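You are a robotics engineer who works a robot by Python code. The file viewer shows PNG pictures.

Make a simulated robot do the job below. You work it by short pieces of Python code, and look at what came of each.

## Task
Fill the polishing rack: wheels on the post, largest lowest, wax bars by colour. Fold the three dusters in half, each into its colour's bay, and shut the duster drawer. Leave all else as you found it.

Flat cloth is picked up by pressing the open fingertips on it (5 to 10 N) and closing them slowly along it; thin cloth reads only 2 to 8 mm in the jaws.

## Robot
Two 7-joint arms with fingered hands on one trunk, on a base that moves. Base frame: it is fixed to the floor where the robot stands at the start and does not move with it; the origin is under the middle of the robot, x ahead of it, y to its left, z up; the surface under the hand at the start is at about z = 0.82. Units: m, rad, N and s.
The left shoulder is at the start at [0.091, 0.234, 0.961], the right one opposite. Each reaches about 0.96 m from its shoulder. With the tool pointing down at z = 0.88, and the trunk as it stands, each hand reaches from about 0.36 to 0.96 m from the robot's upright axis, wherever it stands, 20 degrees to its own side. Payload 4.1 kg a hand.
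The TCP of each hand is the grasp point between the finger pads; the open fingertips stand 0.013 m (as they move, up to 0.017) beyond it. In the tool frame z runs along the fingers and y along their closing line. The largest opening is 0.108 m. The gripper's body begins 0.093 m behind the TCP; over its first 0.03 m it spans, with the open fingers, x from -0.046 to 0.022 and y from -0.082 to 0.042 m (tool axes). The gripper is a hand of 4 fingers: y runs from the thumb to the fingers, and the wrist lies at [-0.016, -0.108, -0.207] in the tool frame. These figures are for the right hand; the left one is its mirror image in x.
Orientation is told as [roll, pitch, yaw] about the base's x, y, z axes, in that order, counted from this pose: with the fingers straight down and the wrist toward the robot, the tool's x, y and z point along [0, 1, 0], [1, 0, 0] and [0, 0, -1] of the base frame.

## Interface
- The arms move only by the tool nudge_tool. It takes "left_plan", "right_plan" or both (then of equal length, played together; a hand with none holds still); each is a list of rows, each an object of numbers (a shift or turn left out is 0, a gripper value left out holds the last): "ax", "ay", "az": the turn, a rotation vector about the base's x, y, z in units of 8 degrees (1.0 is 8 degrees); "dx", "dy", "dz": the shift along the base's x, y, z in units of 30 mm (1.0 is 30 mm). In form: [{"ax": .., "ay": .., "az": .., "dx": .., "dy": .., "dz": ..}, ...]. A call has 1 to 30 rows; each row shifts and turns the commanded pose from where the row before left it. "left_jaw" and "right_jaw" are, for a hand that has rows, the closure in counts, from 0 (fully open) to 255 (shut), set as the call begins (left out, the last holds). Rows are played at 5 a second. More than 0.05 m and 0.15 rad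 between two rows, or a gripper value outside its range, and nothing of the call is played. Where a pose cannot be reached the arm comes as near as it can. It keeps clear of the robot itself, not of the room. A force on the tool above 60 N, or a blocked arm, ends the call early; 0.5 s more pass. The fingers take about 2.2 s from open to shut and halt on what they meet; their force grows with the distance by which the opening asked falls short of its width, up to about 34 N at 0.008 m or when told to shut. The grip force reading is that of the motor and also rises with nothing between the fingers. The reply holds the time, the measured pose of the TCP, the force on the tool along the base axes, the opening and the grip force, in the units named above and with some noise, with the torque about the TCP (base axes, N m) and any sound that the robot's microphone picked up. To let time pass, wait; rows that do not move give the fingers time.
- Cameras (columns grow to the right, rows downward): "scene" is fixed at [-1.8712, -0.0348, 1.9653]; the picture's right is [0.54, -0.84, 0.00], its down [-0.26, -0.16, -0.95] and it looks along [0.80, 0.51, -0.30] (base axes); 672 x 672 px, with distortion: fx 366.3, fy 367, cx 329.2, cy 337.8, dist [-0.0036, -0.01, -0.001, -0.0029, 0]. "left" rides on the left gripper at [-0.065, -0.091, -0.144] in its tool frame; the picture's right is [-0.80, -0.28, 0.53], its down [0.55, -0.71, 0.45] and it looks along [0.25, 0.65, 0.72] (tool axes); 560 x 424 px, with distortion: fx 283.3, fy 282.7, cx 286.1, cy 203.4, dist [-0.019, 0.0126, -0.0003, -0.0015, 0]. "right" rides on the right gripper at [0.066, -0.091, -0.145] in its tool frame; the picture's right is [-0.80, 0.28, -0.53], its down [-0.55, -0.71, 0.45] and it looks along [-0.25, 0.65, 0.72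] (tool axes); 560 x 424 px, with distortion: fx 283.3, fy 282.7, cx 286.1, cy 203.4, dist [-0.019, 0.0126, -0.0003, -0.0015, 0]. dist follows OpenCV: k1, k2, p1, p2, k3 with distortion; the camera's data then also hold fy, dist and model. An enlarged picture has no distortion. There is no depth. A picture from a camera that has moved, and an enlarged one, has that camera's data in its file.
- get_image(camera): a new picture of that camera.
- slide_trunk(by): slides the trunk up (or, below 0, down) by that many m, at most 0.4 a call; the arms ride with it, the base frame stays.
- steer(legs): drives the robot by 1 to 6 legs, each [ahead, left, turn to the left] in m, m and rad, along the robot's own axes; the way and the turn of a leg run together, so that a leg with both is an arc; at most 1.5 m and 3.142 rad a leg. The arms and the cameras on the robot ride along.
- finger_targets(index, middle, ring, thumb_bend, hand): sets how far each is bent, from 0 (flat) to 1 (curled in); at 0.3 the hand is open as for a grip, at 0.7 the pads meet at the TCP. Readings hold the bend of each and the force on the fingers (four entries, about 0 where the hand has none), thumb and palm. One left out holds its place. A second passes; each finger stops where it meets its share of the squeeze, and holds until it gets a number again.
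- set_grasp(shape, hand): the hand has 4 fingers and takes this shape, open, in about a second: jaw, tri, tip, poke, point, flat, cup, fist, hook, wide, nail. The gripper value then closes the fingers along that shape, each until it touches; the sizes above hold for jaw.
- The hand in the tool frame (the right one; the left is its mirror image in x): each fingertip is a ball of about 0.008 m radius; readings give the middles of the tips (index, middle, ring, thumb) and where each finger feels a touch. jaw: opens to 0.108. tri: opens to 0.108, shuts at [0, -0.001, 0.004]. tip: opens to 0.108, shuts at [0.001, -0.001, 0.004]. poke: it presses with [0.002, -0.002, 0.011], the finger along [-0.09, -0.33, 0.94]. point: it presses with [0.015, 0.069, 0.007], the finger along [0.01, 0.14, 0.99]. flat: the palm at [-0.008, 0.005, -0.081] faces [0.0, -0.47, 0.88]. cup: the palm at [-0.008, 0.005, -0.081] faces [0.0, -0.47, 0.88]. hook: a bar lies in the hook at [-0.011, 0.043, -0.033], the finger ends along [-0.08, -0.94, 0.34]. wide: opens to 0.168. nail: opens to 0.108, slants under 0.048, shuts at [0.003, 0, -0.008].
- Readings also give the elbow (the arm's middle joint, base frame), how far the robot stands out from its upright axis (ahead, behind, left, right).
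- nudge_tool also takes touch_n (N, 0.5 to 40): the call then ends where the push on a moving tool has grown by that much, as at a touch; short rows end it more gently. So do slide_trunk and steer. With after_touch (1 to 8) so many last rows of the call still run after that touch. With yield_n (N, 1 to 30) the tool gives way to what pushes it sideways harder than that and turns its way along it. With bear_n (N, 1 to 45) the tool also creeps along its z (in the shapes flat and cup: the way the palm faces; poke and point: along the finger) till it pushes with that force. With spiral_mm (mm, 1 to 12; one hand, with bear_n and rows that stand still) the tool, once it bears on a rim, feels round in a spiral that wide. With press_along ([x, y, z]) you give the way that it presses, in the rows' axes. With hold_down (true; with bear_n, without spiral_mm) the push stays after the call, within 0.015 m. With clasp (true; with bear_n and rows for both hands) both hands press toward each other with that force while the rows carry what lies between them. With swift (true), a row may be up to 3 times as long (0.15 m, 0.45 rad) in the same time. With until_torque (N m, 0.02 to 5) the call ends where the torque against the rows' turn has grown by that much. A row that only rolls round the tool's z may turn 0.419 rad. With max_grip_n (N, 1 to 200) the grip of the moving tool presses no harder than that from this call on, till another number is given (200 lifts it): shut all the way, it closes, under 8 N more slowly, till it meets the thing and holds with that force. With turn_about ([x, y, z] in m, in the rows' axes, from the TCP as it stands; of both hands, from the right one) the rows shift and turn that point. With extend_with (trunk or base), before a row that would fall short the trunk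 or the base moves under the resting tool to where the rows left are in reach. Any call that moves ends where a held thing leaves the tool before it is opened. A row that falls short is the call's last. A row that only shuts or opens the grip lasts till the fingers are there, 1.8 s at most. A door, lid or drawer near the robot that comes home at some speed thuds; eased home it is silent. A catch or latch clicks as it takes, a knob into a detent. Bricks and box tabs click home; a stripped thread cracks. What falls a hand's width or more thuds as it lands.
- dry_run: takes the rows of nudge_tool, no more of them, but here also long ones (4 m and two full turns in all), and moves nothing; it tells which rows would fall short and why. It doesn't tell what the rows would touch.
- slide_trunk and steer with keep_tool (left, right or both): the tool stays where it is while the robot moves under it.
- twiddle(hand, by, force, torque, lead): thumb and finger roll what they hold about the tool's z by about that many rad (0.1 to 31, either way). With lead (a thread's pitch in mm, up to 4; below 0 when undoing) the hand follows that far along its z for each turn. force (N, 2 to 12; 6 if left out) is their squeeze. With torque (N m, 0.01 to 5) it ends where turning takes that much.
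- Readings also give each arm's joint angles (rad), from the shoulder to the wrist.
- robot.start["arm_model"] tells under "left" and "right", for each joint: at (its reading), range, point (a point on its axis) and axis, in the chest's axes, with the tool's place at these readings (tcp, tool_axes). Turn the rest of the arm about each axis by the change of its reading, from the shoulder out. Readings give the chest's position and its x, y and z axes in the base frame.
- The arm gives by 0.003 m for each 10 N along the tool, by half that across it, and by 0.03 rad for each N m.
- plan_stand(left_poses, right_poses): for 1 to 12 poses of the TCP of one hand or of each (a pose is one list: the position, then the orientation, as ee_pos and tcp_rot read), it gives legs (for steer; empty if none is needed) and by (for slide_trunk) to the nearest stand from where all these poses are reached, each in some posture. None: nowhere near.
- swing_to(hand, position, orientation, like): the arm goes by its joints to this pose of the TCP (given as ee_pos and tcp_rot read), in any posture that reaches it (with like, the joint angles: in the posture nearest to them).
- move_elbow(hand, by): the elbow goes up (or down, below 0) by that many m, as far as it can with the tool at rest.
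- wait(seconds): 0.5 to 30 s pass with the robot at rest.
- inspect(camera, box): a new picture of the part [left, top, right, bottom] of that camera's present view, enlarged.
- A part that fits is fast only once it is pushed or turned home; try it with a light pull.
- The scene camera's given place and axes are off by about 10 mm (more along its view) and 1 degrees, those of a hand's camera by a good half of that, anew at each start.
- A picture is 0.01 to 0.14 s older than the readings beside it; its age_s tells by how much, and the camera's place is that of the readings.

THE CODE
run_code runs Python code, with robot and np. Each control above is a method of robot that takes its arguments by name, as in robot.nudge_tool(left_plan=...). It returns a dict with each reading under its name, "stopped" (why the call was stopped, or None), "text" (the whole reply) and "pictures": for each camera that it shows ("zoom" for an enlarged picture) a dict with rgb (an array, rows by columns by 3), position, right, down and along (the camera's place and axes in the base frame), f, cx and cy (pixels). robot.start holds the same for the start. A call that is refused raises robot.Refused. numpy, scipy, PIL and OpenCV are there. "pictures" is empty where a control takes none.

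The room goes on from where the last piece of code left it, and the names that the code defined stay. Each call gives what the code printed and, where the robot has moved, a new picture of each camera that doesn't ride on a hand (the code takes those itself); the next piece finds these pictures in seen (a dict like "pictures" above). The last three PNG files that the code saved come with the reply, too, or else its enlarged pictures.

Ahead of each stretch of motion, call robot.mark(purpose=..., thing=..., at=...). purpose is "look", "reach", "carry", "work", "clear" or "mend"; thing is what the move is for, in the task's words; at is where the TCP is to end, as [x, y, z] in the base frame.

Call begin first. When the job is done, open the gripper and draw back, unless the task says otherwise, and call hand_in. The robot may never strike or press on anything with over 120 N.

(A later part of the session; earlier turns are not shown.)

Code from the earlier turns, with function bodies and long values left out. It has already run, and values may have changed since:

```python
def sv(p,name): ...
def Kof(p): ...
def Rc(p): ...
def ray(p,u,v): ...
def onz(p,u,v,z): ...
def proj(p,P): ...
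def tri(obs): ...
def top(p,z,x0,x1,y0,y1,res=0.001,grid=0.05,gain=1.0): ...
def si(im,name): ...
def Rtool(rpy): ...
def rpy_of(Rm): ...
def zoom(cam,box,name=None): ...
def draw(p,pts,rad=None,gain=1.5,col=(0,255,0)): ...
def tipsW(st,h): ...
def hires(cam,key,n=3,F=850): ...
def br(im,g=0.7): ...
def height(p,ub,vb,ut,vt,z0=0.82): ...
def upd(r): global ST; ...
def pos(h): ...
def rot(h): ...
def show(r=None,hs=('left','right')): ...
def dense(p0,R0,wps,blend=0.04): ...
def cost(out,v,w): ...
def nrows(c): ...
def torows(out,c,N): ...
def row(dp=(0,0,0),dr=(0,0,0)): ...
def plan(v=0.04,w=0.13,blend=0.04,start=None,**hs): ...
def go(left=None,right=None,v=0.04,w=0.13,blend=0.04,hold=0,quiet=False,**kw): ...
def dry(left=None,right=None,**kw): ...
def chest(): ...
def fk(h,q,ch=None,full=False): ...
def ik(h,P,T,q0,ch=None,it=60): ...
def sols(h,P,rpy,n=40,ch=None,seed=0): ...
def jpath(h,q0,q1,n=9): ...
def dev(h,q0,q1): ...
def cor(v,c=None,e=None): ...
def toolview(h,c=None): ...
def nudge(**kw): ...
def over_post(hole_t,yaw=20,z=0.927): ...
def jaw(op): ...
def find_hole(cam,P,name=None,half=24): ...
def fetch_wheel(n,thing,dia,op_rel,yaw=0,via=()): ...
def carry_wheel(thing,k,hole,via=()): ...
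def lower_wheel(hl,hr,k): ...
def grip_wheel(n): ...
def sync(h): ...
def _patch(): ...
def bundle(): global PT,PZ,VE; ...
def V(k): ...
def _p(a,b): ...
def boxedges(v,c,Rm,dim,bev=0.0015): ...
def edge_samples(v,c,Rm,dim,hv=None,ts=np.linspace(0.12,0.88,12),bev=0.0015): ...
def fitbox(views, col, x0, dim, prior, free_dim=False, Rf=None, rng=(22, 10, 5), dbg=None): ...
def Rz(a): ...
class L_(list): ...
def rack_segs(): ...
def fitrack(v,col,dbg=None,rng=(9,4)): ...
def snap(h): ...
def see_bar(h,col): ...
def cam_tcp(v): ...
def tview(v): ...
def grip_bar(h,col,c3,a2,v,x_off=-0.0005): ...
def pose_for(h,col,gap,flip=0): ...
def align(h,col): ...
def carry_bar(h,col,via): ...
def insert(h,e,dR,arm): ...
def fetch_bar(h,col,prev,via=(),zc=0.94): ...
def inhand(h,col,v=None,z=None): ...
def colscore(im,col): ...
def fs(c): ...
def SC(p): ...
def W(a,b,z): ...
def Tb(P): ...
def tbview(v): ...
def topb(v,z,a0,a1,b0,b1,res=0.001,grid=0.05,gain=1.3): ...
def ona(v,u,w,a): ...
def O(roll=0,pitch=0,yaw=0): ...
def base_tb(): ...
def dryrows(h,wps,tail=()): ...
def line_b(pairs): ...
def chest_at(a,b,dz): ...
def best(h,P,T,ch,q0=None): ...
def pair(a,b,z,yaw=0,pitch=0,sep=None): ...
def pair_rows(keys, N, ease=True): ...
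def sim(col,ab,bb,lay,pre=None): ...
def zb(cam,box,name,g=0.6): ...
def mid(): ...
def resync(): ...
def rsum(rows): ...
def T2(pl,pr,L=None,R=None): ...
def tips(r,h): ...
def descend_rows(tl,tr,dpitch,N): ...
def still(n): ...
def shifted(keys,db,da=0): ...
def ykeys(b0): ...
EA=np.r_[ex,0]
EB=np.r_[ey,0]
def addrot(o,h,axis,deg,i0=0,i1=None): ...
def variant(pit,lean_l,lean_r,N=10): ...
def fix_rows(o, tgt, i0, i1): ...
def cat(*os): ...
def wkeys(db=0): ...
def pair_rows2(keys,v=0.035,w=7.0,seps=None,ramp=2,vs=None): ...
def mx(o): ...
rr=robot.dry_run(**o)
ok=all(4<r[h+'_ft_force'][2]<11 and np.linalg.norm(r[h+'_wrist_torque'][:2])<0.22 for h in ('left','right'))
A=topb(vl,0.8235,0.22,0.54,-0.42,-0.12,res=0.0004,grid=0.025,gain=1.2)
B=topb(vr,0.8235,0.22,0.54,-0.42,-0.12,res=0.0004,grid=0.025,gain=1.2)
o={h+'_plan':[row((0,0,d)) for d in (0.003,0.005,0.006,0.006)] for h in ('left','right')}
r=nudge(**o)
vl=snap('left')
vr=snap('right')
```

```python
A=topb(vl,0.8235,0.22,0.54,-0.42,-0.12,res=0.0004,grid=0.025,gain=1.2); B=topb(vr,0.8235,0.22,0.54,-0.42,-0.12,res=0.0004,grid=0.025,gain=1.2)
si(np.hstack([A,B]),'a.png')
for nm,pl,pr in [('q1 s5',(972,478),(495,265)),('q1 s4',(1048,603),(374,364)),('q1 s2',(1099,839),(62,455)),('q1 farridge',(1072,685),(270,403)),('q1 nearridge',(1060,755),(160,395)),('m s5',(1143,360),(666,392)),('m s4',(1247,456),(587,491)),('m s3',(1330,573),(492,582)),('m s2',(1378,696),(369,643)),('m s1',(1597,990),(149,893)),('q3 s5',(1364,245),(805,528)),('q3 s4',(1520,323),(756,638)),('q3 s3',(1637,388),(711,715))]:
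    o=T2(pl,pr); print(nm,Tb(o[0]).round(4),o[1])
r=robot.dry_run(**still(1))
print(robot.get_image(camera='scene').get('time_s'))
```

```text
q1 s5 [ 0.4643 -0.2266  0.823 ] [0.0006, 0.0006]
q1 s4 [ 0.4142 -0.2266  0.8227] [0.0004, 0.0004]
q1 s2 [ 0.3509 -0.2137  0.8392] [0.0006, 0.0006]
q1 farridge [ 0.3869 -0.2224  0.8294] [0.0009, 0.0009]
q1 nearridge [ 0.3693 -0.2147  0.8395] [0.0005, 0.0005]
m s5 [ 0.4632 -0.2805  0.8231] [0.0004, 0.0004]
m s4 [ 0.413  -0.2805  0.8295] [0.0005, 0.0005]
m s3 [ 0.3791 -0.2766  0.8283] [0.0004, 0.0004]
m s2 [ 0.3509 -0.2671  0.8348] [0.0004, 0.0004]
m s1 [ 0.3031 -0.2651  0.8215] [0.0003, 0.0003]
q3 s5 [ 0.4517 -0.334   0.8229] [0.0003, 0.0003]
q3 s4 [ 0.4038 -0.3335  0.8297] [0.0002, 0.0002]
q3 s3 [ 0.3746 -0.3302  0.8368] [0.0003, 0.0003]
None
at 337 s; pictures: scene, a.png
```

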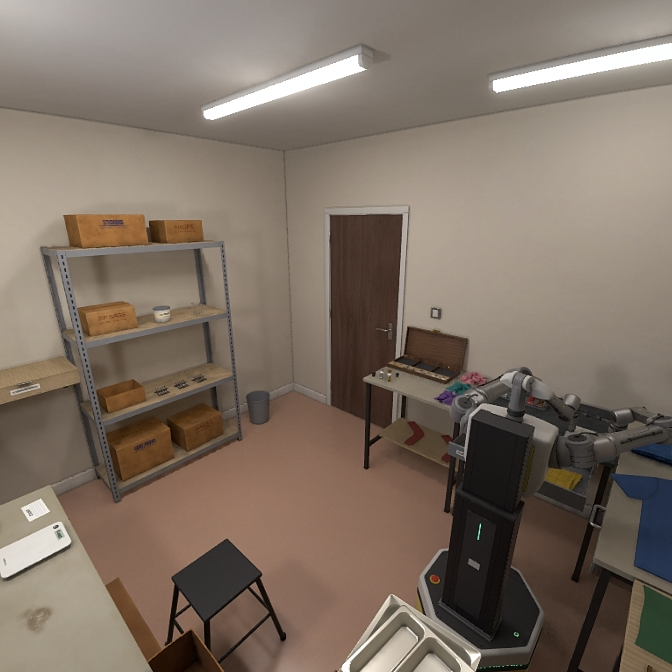

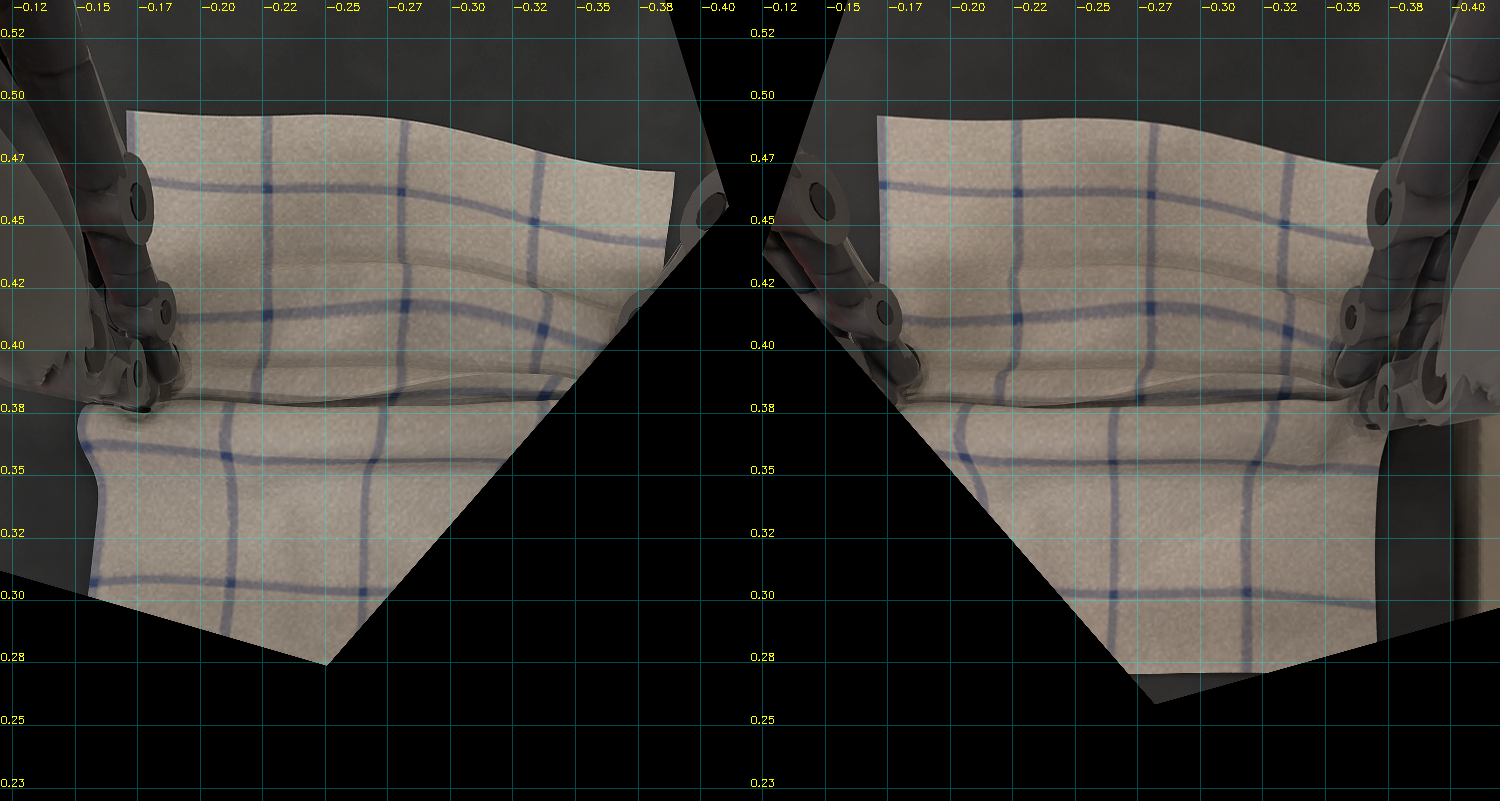

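```python
resync()
robot.mark(purpose="mend",thing="white duster",at=[float(x) for x in W(0.387,-0.183,0.833)])
r=nudge(left_plan=[row((0,0,0.007)),row((0,0,0.007))],right_plan=[row(),row((0,0,0.003))],right_jaw=jaw(0.016)); show(r)
o=descend_rows((0.387,-0.183,0.858),(0.380,-0.363,0.858),0,4)
r=nudge(left_jaw=jaw(0.056),right_jaw=jaw(0.056),**o); show(r)
for h in ('left','right'): print(h,Tb(pos(h)).round(4)); print(np.array([Tb(pos(h)+rot(h)@x) for x in tips(r,h)]).round(4))
vl=snap('left'); vr=snap('right')
A=topb(vl,0.8235,0.22,0.54,-0.42,-0.12,res=0.0004,grid=0.025,gain=1.2); B=topb(vr,0.8235,0.22,0.54,-0.42,-0.12,res=0.0004,grid=0.025,gain=1.2)
si(np.hstack([A,B]),'a.png'); si(br(vr['rgb']),'b.png'); si(br(vl['rgb']),'c.png')
```

```text
l p [ 0.3417 -0.2466  0.859 ] rpy [ -0.2  -0.6 -10.5] F [-0.7, 0.5, 0.2] T [0.01, 0.0, 0.03] op 0.0001 g 7.1 ff [0.0, 0.0, 0.1, 0.0, 0.0, 0.0]
r p [ 0.3037 -0.4292  0.8501] rpy [ -1.   -0.2 -11.1] F [0.2, -0.3, 0.2] T [0.02, -0.02, 0.04] op 0.0197 g 0.1 ff [0.1, 0.1, 0.0, 0.1, 0.0, 0.0]
time_s: 340.5 | left joints allow a turn about the tool's z of: [1.222, -0.524] | right joints allow a turn about the tool's z of: [1.92, -0.175]
l p [ 0.345  -0.2527  0.8575] rpy [ -0.2  -0.5 -10.6] F [-0.4, -0.4, -0.4] T [0.02, 0.0, 0.02] op 0.0541 g 0.1 ff [0.0, 0.0, 0.0, 0.0, 0.0, 0.0]
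r p [ 0.3058 -0.4275  0.8565] rpy [ -0.9  -0.3 -11. ] F [-0.3, 0.0, -0.3] T [-0.02, 0.02, 0.0] op 0.0571 g 0.0 ff [0.0, 0.0, 0.1, 0.0, 0.0, 0.1]
time_s: 342.3 | left joints allow a turn about the tool's z of: [1.222, -0.524] | right joints allow a turn about the tool's z of: [1.92, -0.175]
left [ 0.3861 -0.1839  0.8575]
[[ 0.4224 -0.1927  0.8537]
 [ 0.4232 -0.1752  0.8534]
 [ 0.3774 -0.1565  0.9167]
 [ 0.3496 -0.1801  0.8541]]
right [ 0.3802 -0.363   0.8565]
[[ 0.4163 -0.3542  0.8526]
 [ 0.4178 -0.373   0.8526]
 [ 0.3713 -0.3886  0.9154]
 [ 0.3434 -0.3664  0.8529]]
at 342 s; pictures: scene, a.png, b.png, c.png
```

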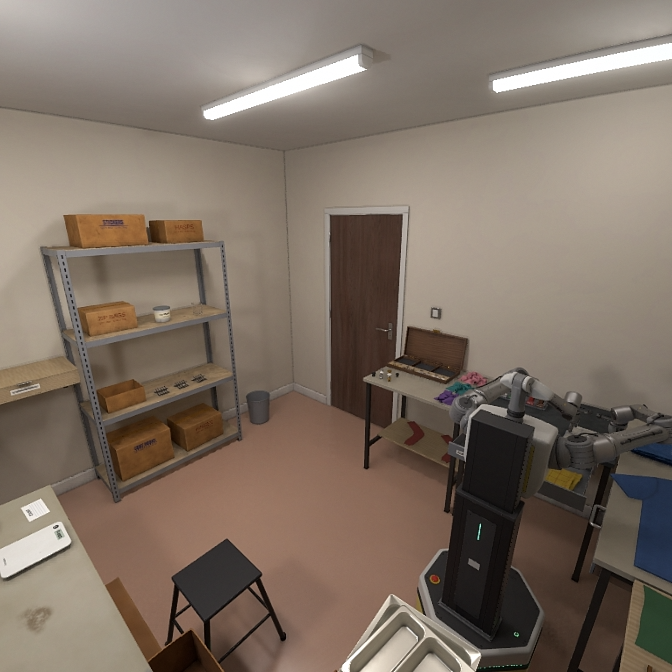

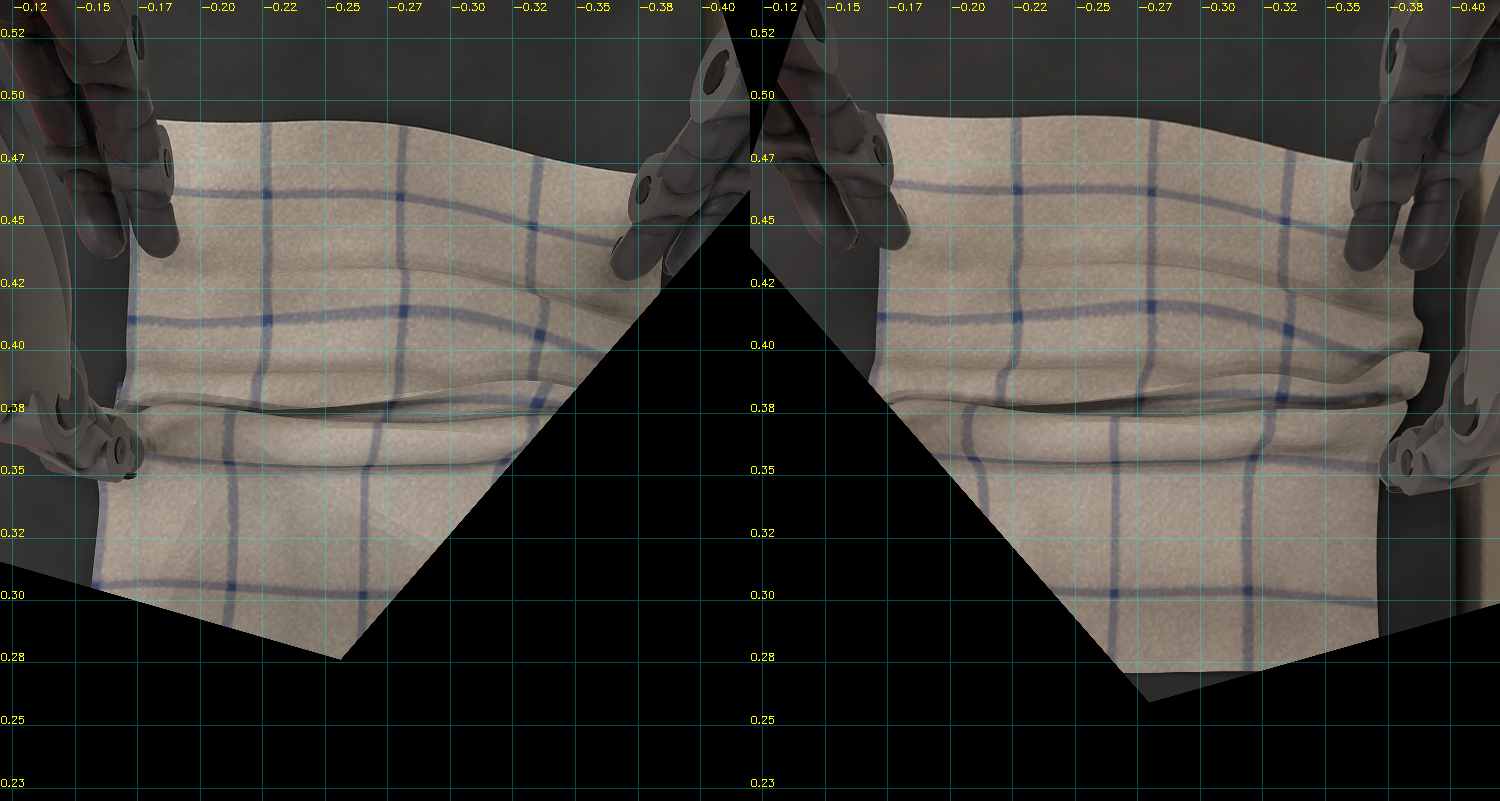

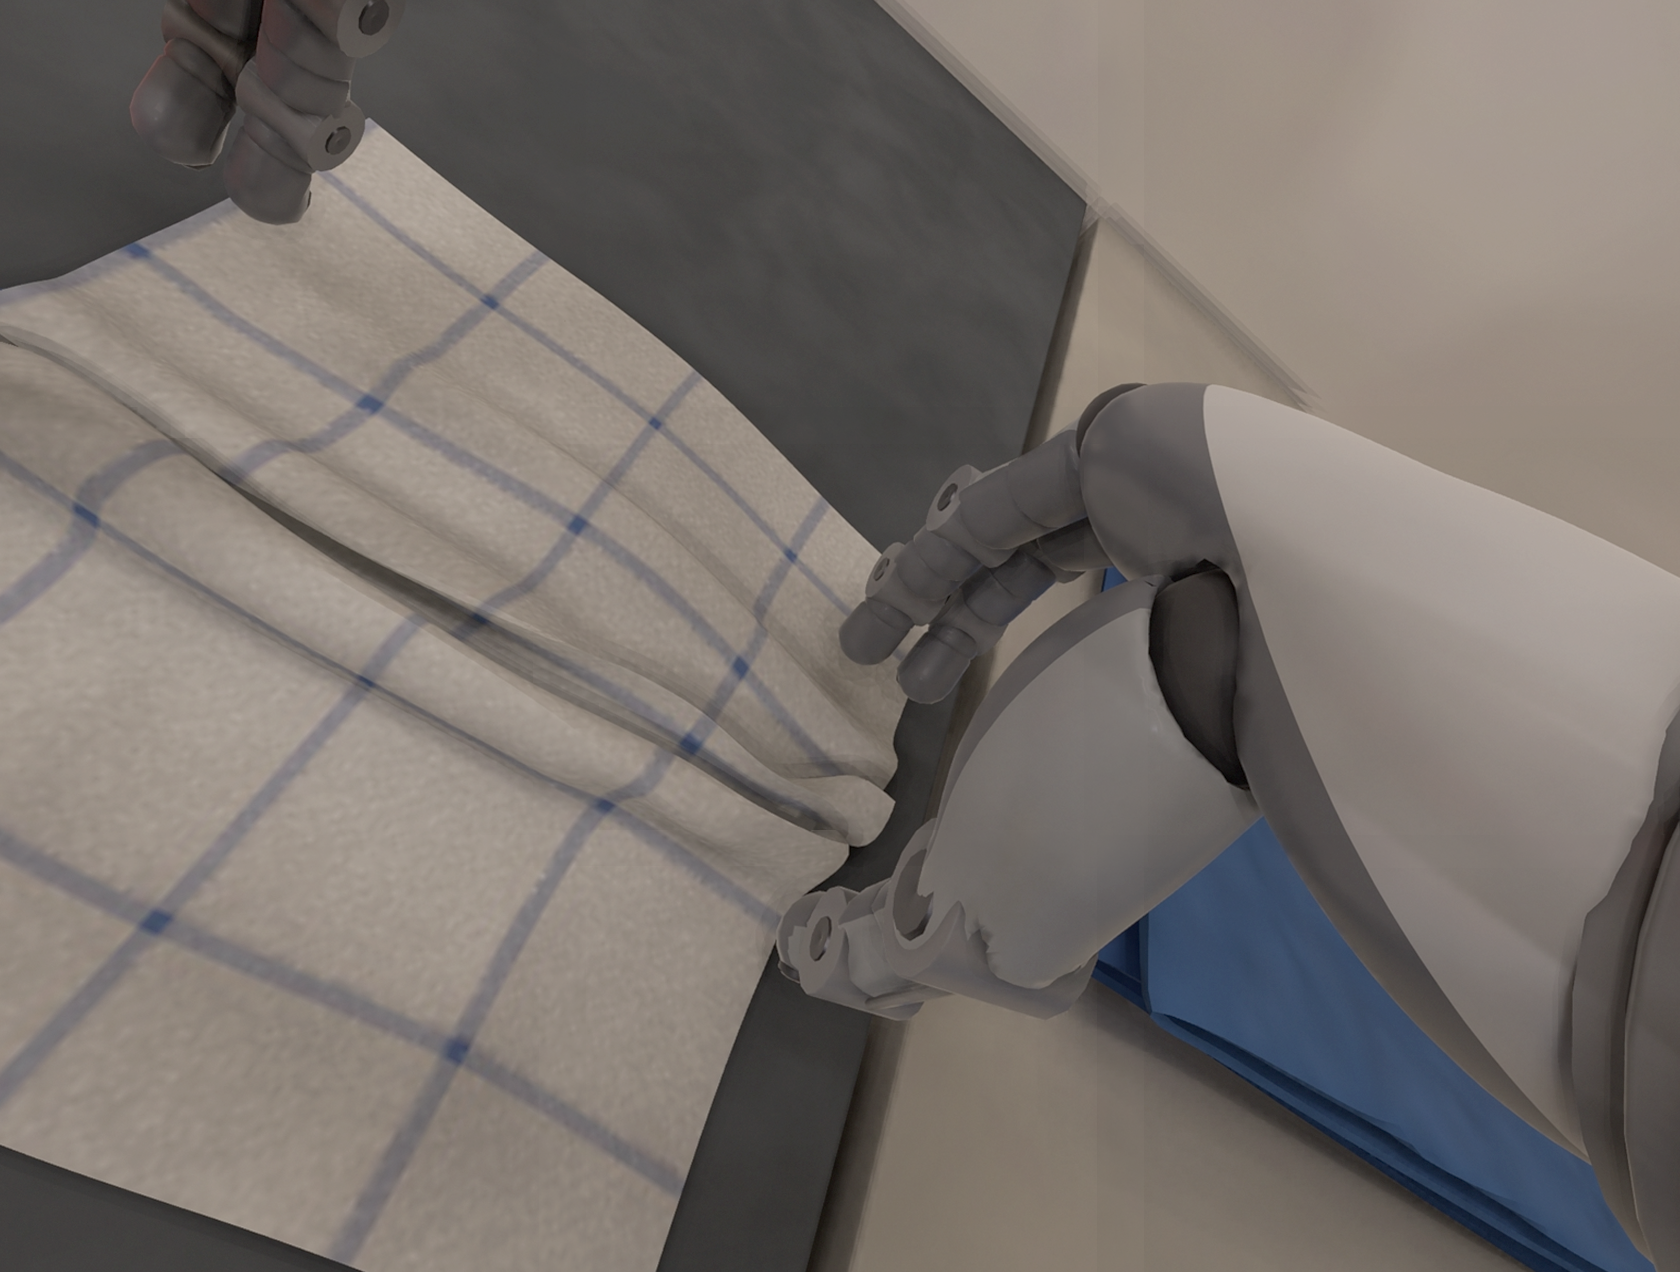

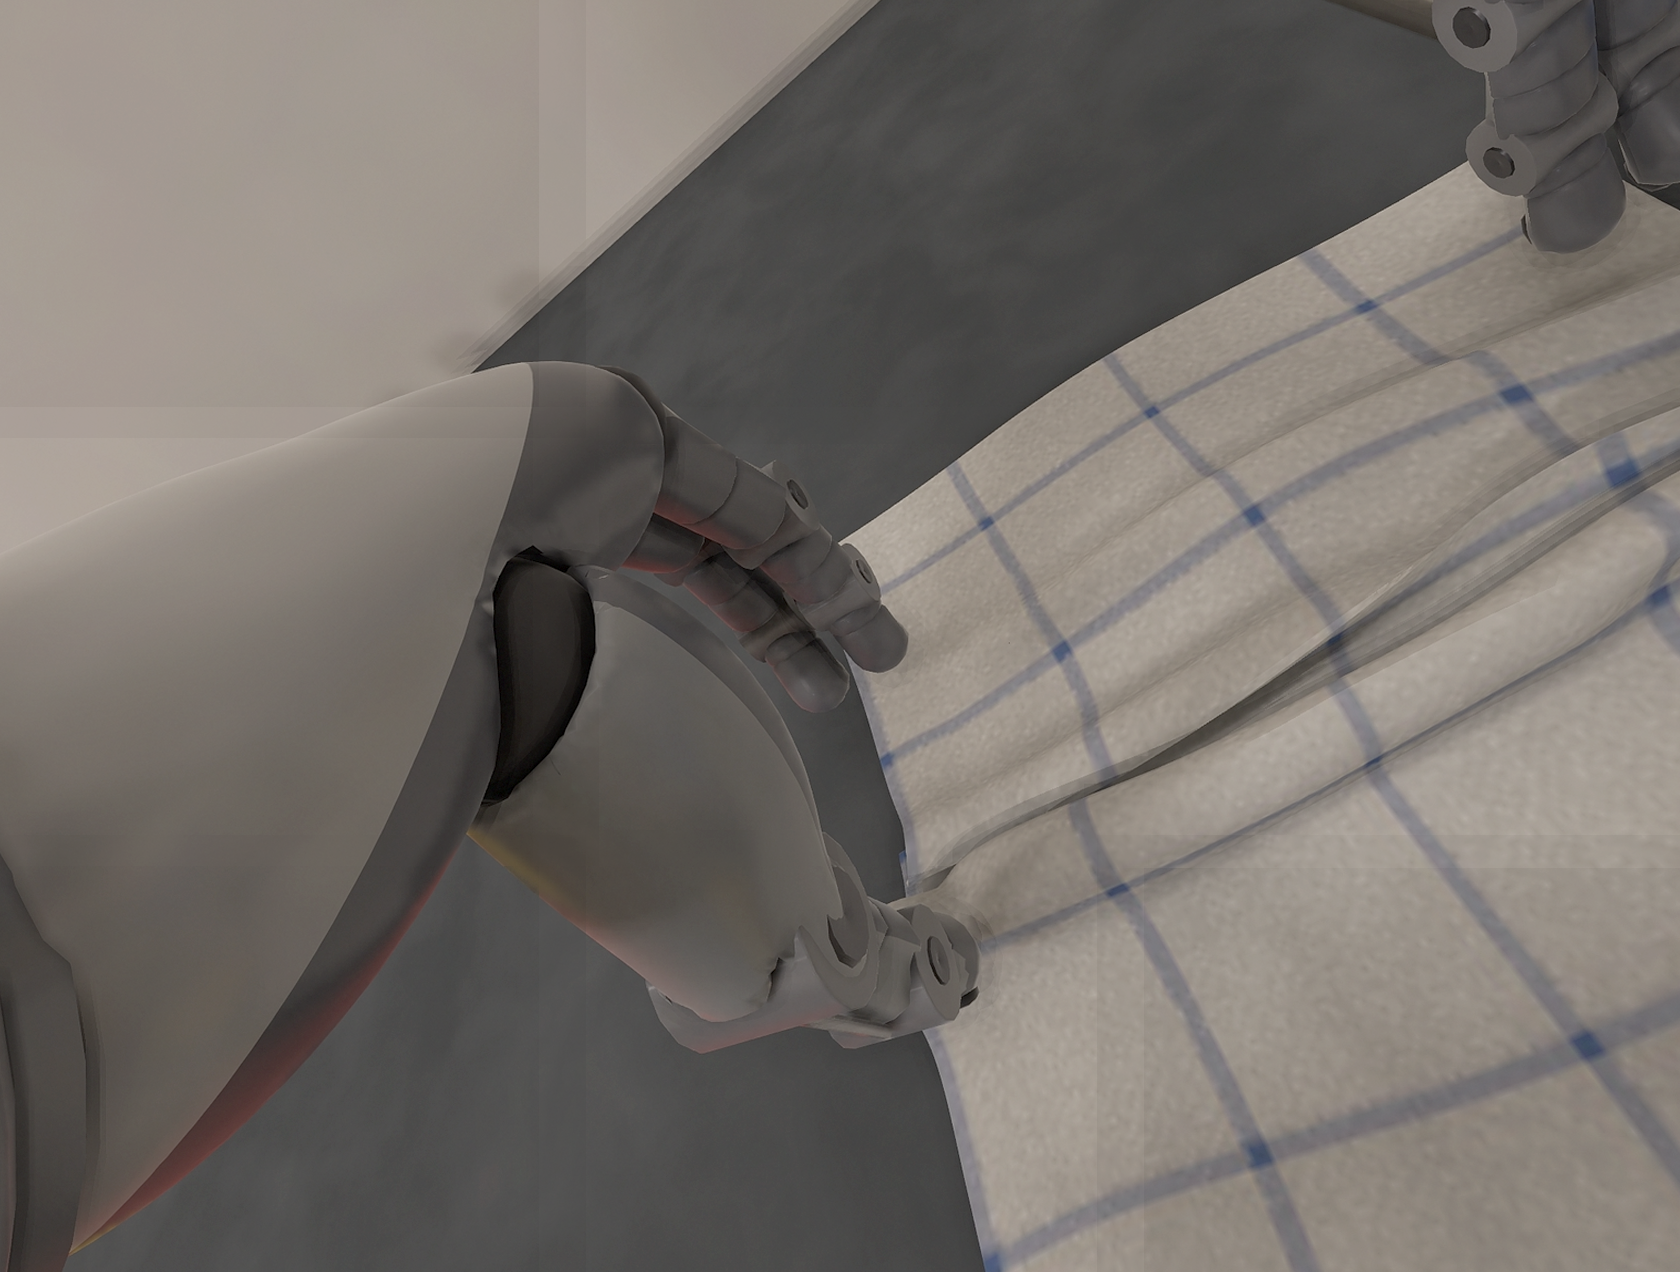

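```python
o=descend_rows((0.386,-0.183,0.8375),(0.377,-0.361,0.8375),0,4)
EZ=np.array([0,0,1.0])
addrot(o,'left',EZ,-10,0,3); addrot(o,'right',EZ,-9,0,3); addrot(o,'left',EB,0.1); addrot(o,'right',EB,0.0); addrot(o,'right',EA,0.6)
rr=robot.dry_run(**o); assert 'every row' in rr['text'], rr['text']
r=nudge(right_jaw=jaw(0.043),**o); show(r)
r=nudge(bear_n=6,**still(4)); show(r)
for h in ('left','right'): print(h,Tb(pos(h)).round(4)); print(np.array([Tb(pos(h)+rot(h)@x) for x in tips(r,h)]).round(4))
vl=snap('left'); vr=snap('right')
si(br(vr['rgb']),'b.png'); si(br(vl['rgb']),'c.png')
```

```text
l p [ 0.3448 -0.2512  0.8382] rpy [ -0.   -0.7 -20.3] F [0.0, 0.0, 0.7] T [-0.02, -0.01, 0.01] op 0.054 g 0.0 ff [0.1, 0.0, 0.0, 0.0, 0.0, 0.0]
r p [ 0.3024 -0.4234  0.8371] rpy [ -0.3  -0.1 -20.3] F [0.2, -0.2, -0.3] T [-0.01, 0.01, 0.02] op 0.0455 g 0.0 ff [0.0, 0.0, 0.1, 0.0, 0.0, 0.1]
time_s: 343.5 | left joints allow a turn about the tool's z of: [0.524, -0.698] | right joints allow a turn about the tool's z of: [1.745, -0.349]
l p [ 0.3447 -0.2522  0.8325] rpy [ -0.1  -0.8 -20.4] F [0.6, 1.1, 3.3] T [0.02, -0.01, -0.05] op 0.0584 g 0.0 ff [0.0, 0.0, 0.0, 0.0, 0.0, 0.1]
r p [ 0.3026 -0.4251  0.8334] rpy [ -0.3  -0.4 -20.2] F [0.3, -0.8, 5.5] T [-0.01, 0.07, -0.04] op 0.0455 g 0.0 ff [0.0, 0.1, 0.0, 0.0, 0.0, 0.0]
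time_s: 344.8 | left joints allow a turn about the tool's z of: [0.524, -0.698] | right joints allow a turn about the tool's z of: [1.745, -0.349]
left [ 0.3857 -0.1835  0.8325]
[[ 0.4207 -0.1985  0.8273]
 [ 0.4237 -0.1813  0.8285]
 [ 0.3814 -0.1551  0.8917]
 [ 0.3503 -0.1732  0.8304]]
right [ 0.3766 -0.3612  0.8334]
[[ 0.4081 -0.3574  0.8296]
 [ 0.4055 -0.3764  0.8296]
 [ 0.3639 -0.3862  0.8937]
 [ 0.3457 -0.3593  0.8304]]
at 345 s; pictures: scene, b.png, c.png
```

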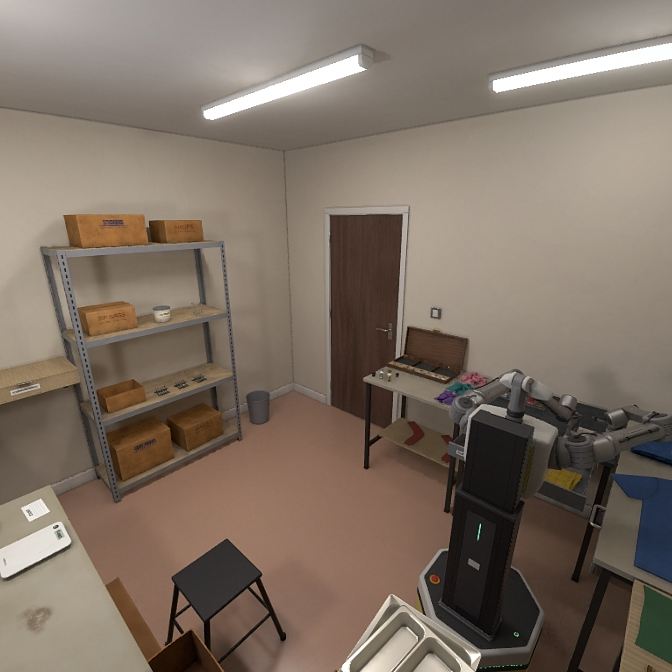

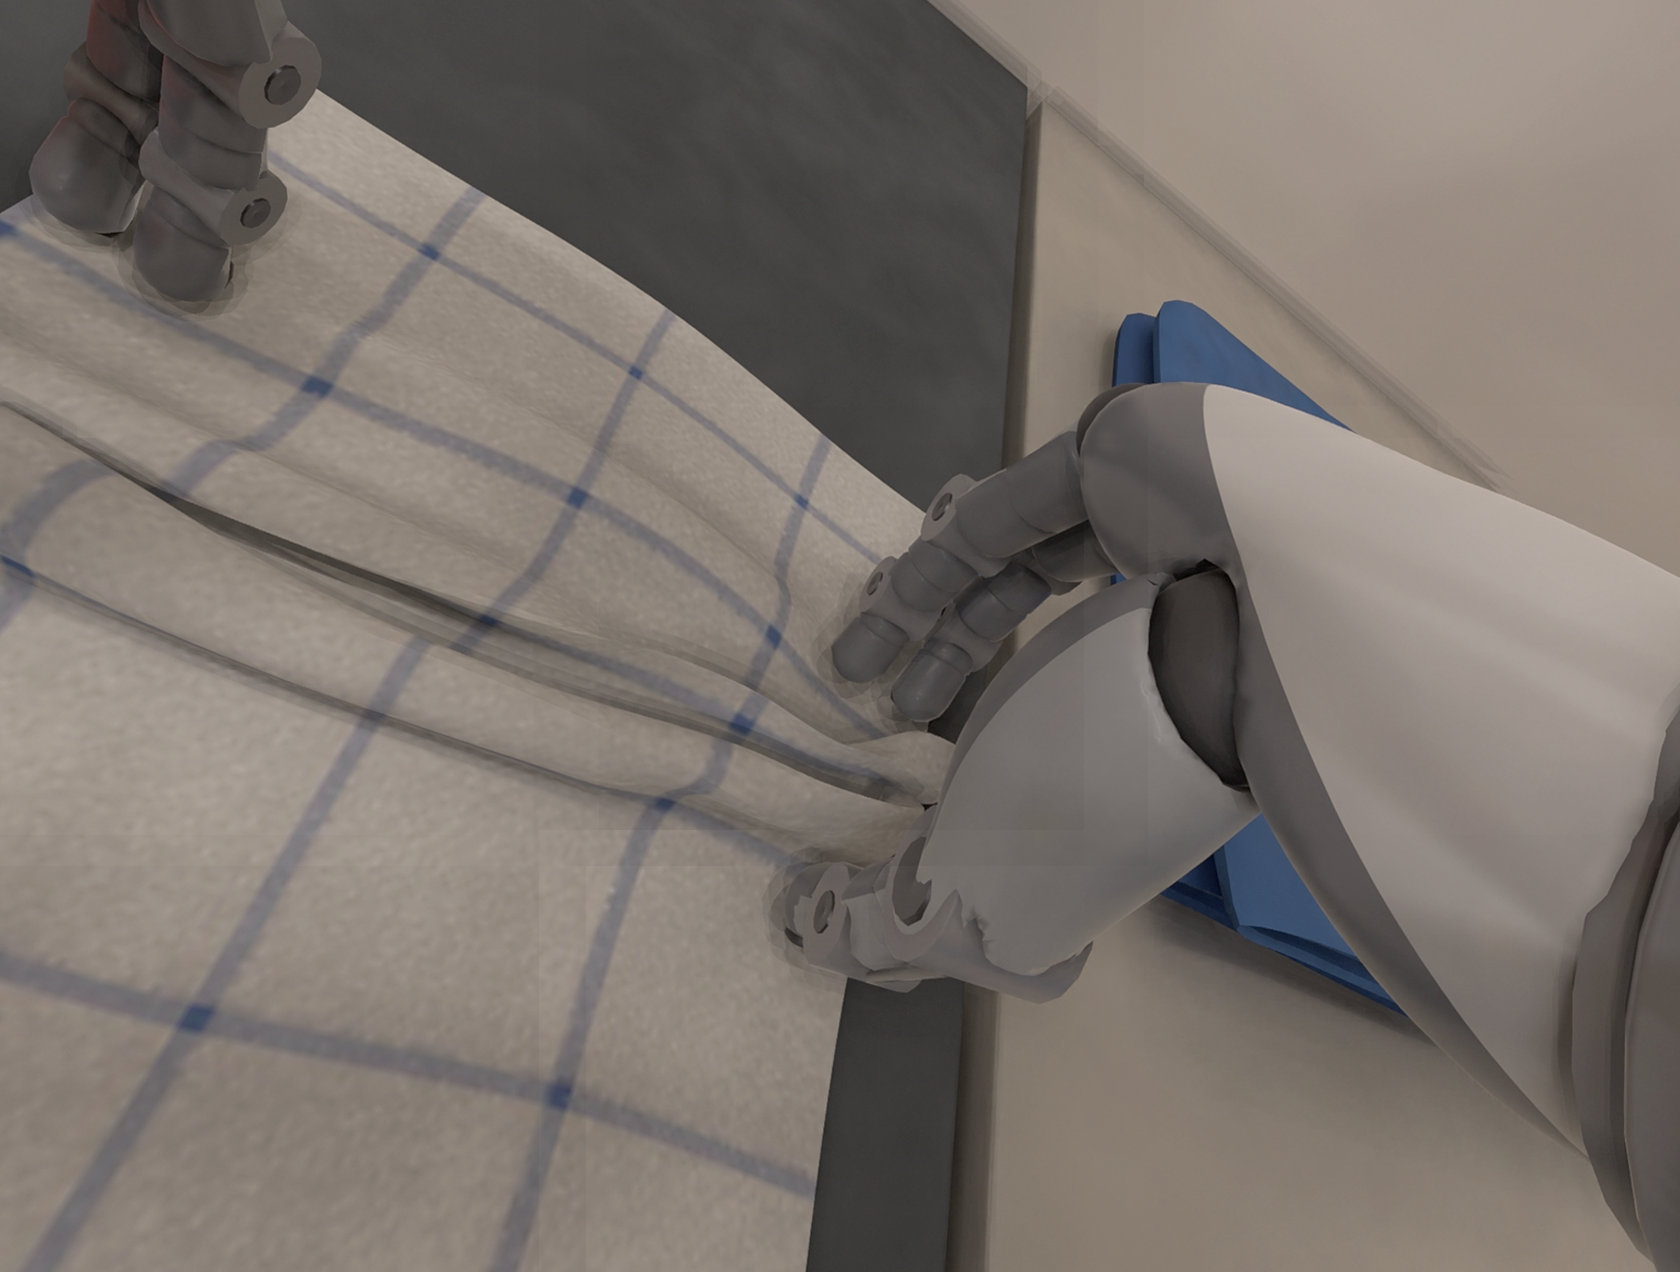

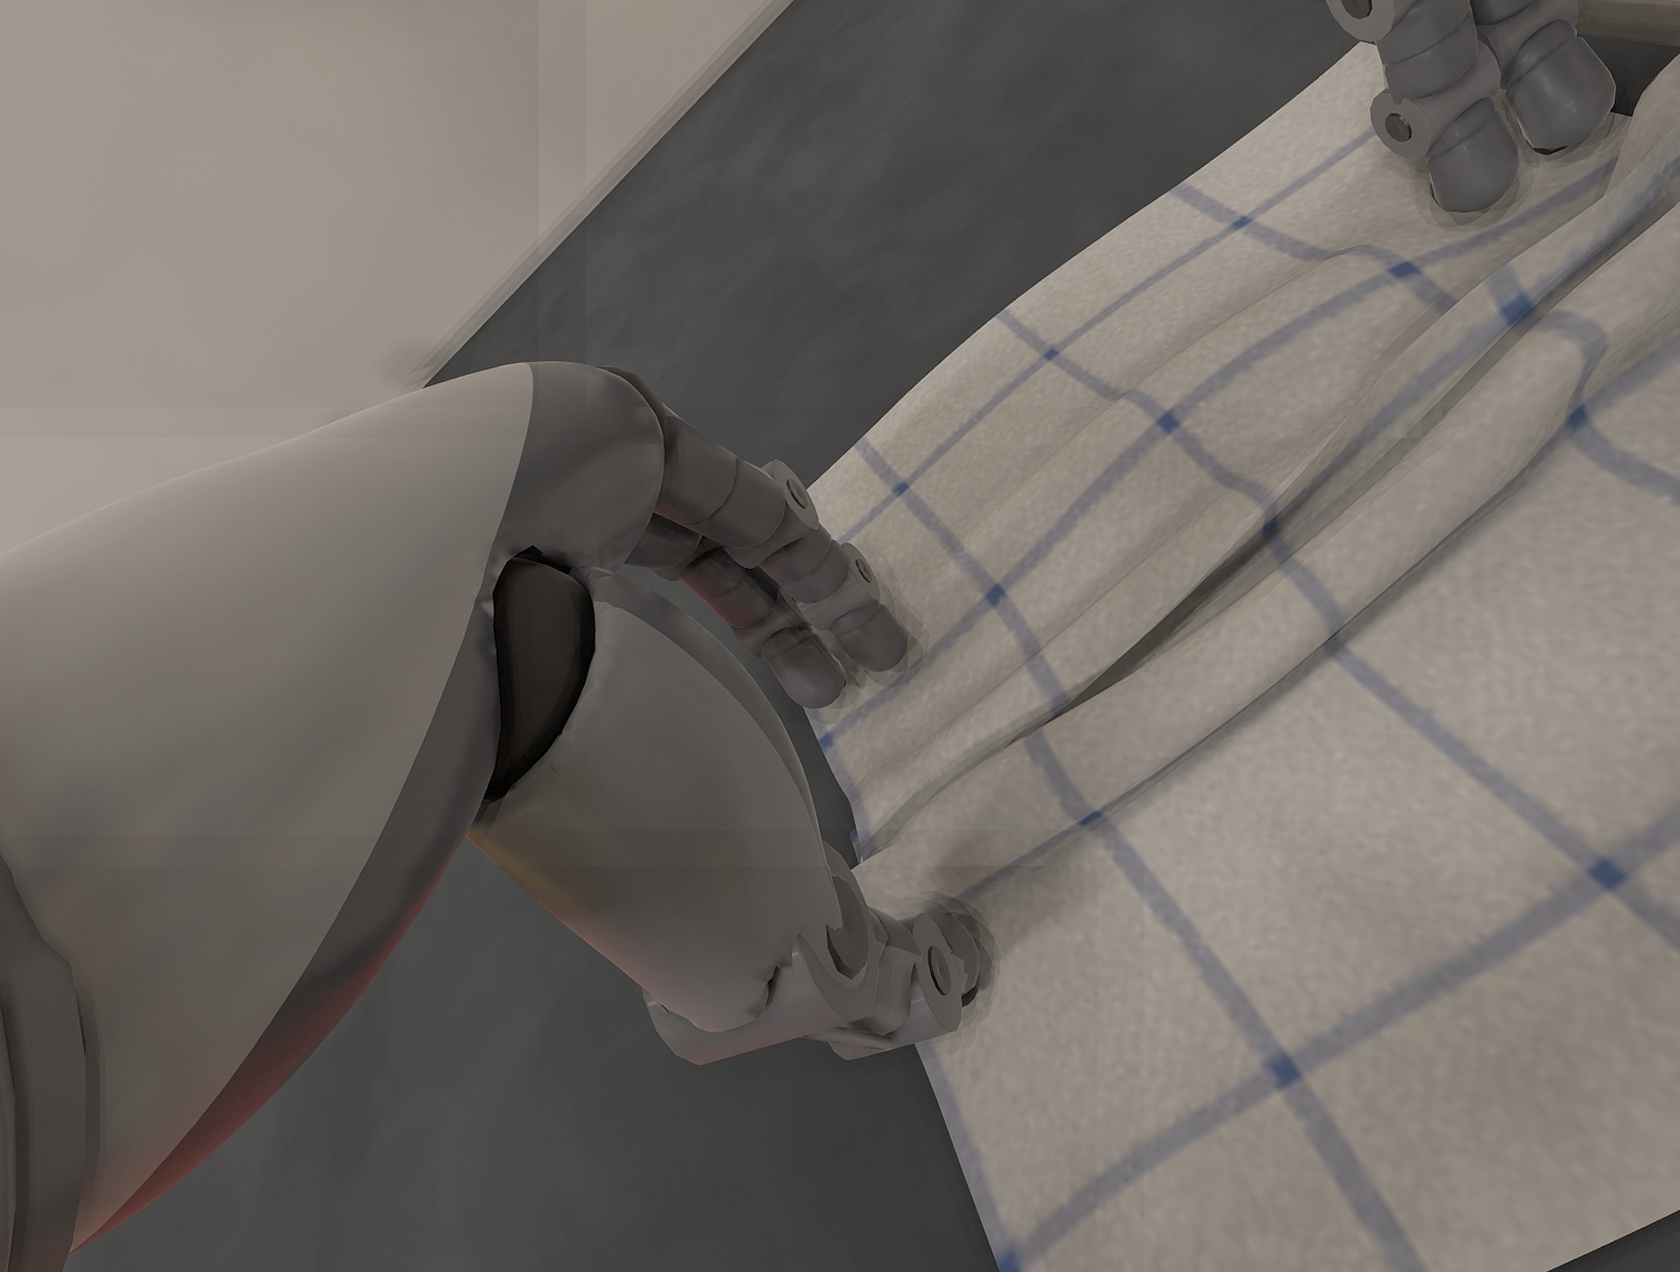

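```python
r=nudge(bear_n=6,**still(2)); show(r)
r=nudge(bear_n=5.5,max_grip_n=7,left_jaw=255,right_jaw=255,**still(16)); show(r)
for h in ('left','right'): print(h,Tb(pos(h)).round(4)); print(tips(r,h))
vl=snap('left'); vr=snap('right')
A=topb(vl,0.8235,0.22,0.54,-0.42,-0.12,res=0.0004,grid=0.025,gain=1.2); B=topb(vr,0.8235,0.22,0.54,-0.42,-0.12,res=0.0004,grid=0.025,gain=1.2)
si(np.hstack([A,B]),'a.png'); si(br(vr['rgb']),'b.png'); si(br(vl['rgb']),'c.png')
```

```text
l p [ 0.345  -0.2522  0.8327] rpy [ -0.1  -0.8 -20.4] F [0.7, -0.7, 6.3] T [0.07, 0.07, -0.02] op 0.0582 g 0.0 ff [0.0, 0.0, 0.0, 0.0, 0.0, 0.0]
r p [ 0.3032 -0.4243  0.8336] rpy [ -0.3  -0.2 -20.3] F [0.9, -1.2, 5.5] T [-0.01, 0.07, -0.03] op 0.0447 g 0.0 ff [0.1, 0.1, 0.1, 0.0, 0.0, 0.0]
time_s: 345.5 | left joints allow a turn about the tool's z of: [0.524, -0.698] | right joints allow a turn about the tool's z of: [1.745, -0.349]
l p [ 0.3443 -0.2522  0.8327] rpy [ -0.1  -0.3 -20.6] F [-1.6, 1.0, 5.8] T [0.03, 0.11, 0.01] op 0.0132 g 7.0 ff [0.1, 0.0, 0.0, 0.0, 0.0, 0.0]
r p [ 0.3041 -0.4253  0.8331] rpy [ -0.2  -0.4 -20.4] F [2.0, -2.2, 5.5] T [-0.01, -0.08, 0.0] op 0.0043 g 7.2 ff [0.0, 0.1, 0.0, 0.0, 0.0, 0.0]
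time_s: 349.2 | left joints allow a turn about the tool's z of: [0.524, -0.698] | right joints allow a turn about the tool's z of: [1.745, -0.349]
left [ 0.3853 -0.1836  0.8327]
[[-0.0081 -0.001   0.0028]
 [ 0.0088  0.0178  0.0027]
 [ 0.0273 -0.0043 -0.0714]
 [-0.0006 -0.0179  0.0031]]
right [ 0.3781 -0.3611  0.8331]
[[ 0.0089  0.0053  0.0036]
 [-0.0103  0.0056  0.0025]
 [-0.0267 -0.0036 -0.0712]
 [ 0.0013 -0.0095  0.0014]]
at 349 s; pictures: scene, a.png, b.png, c.png
```

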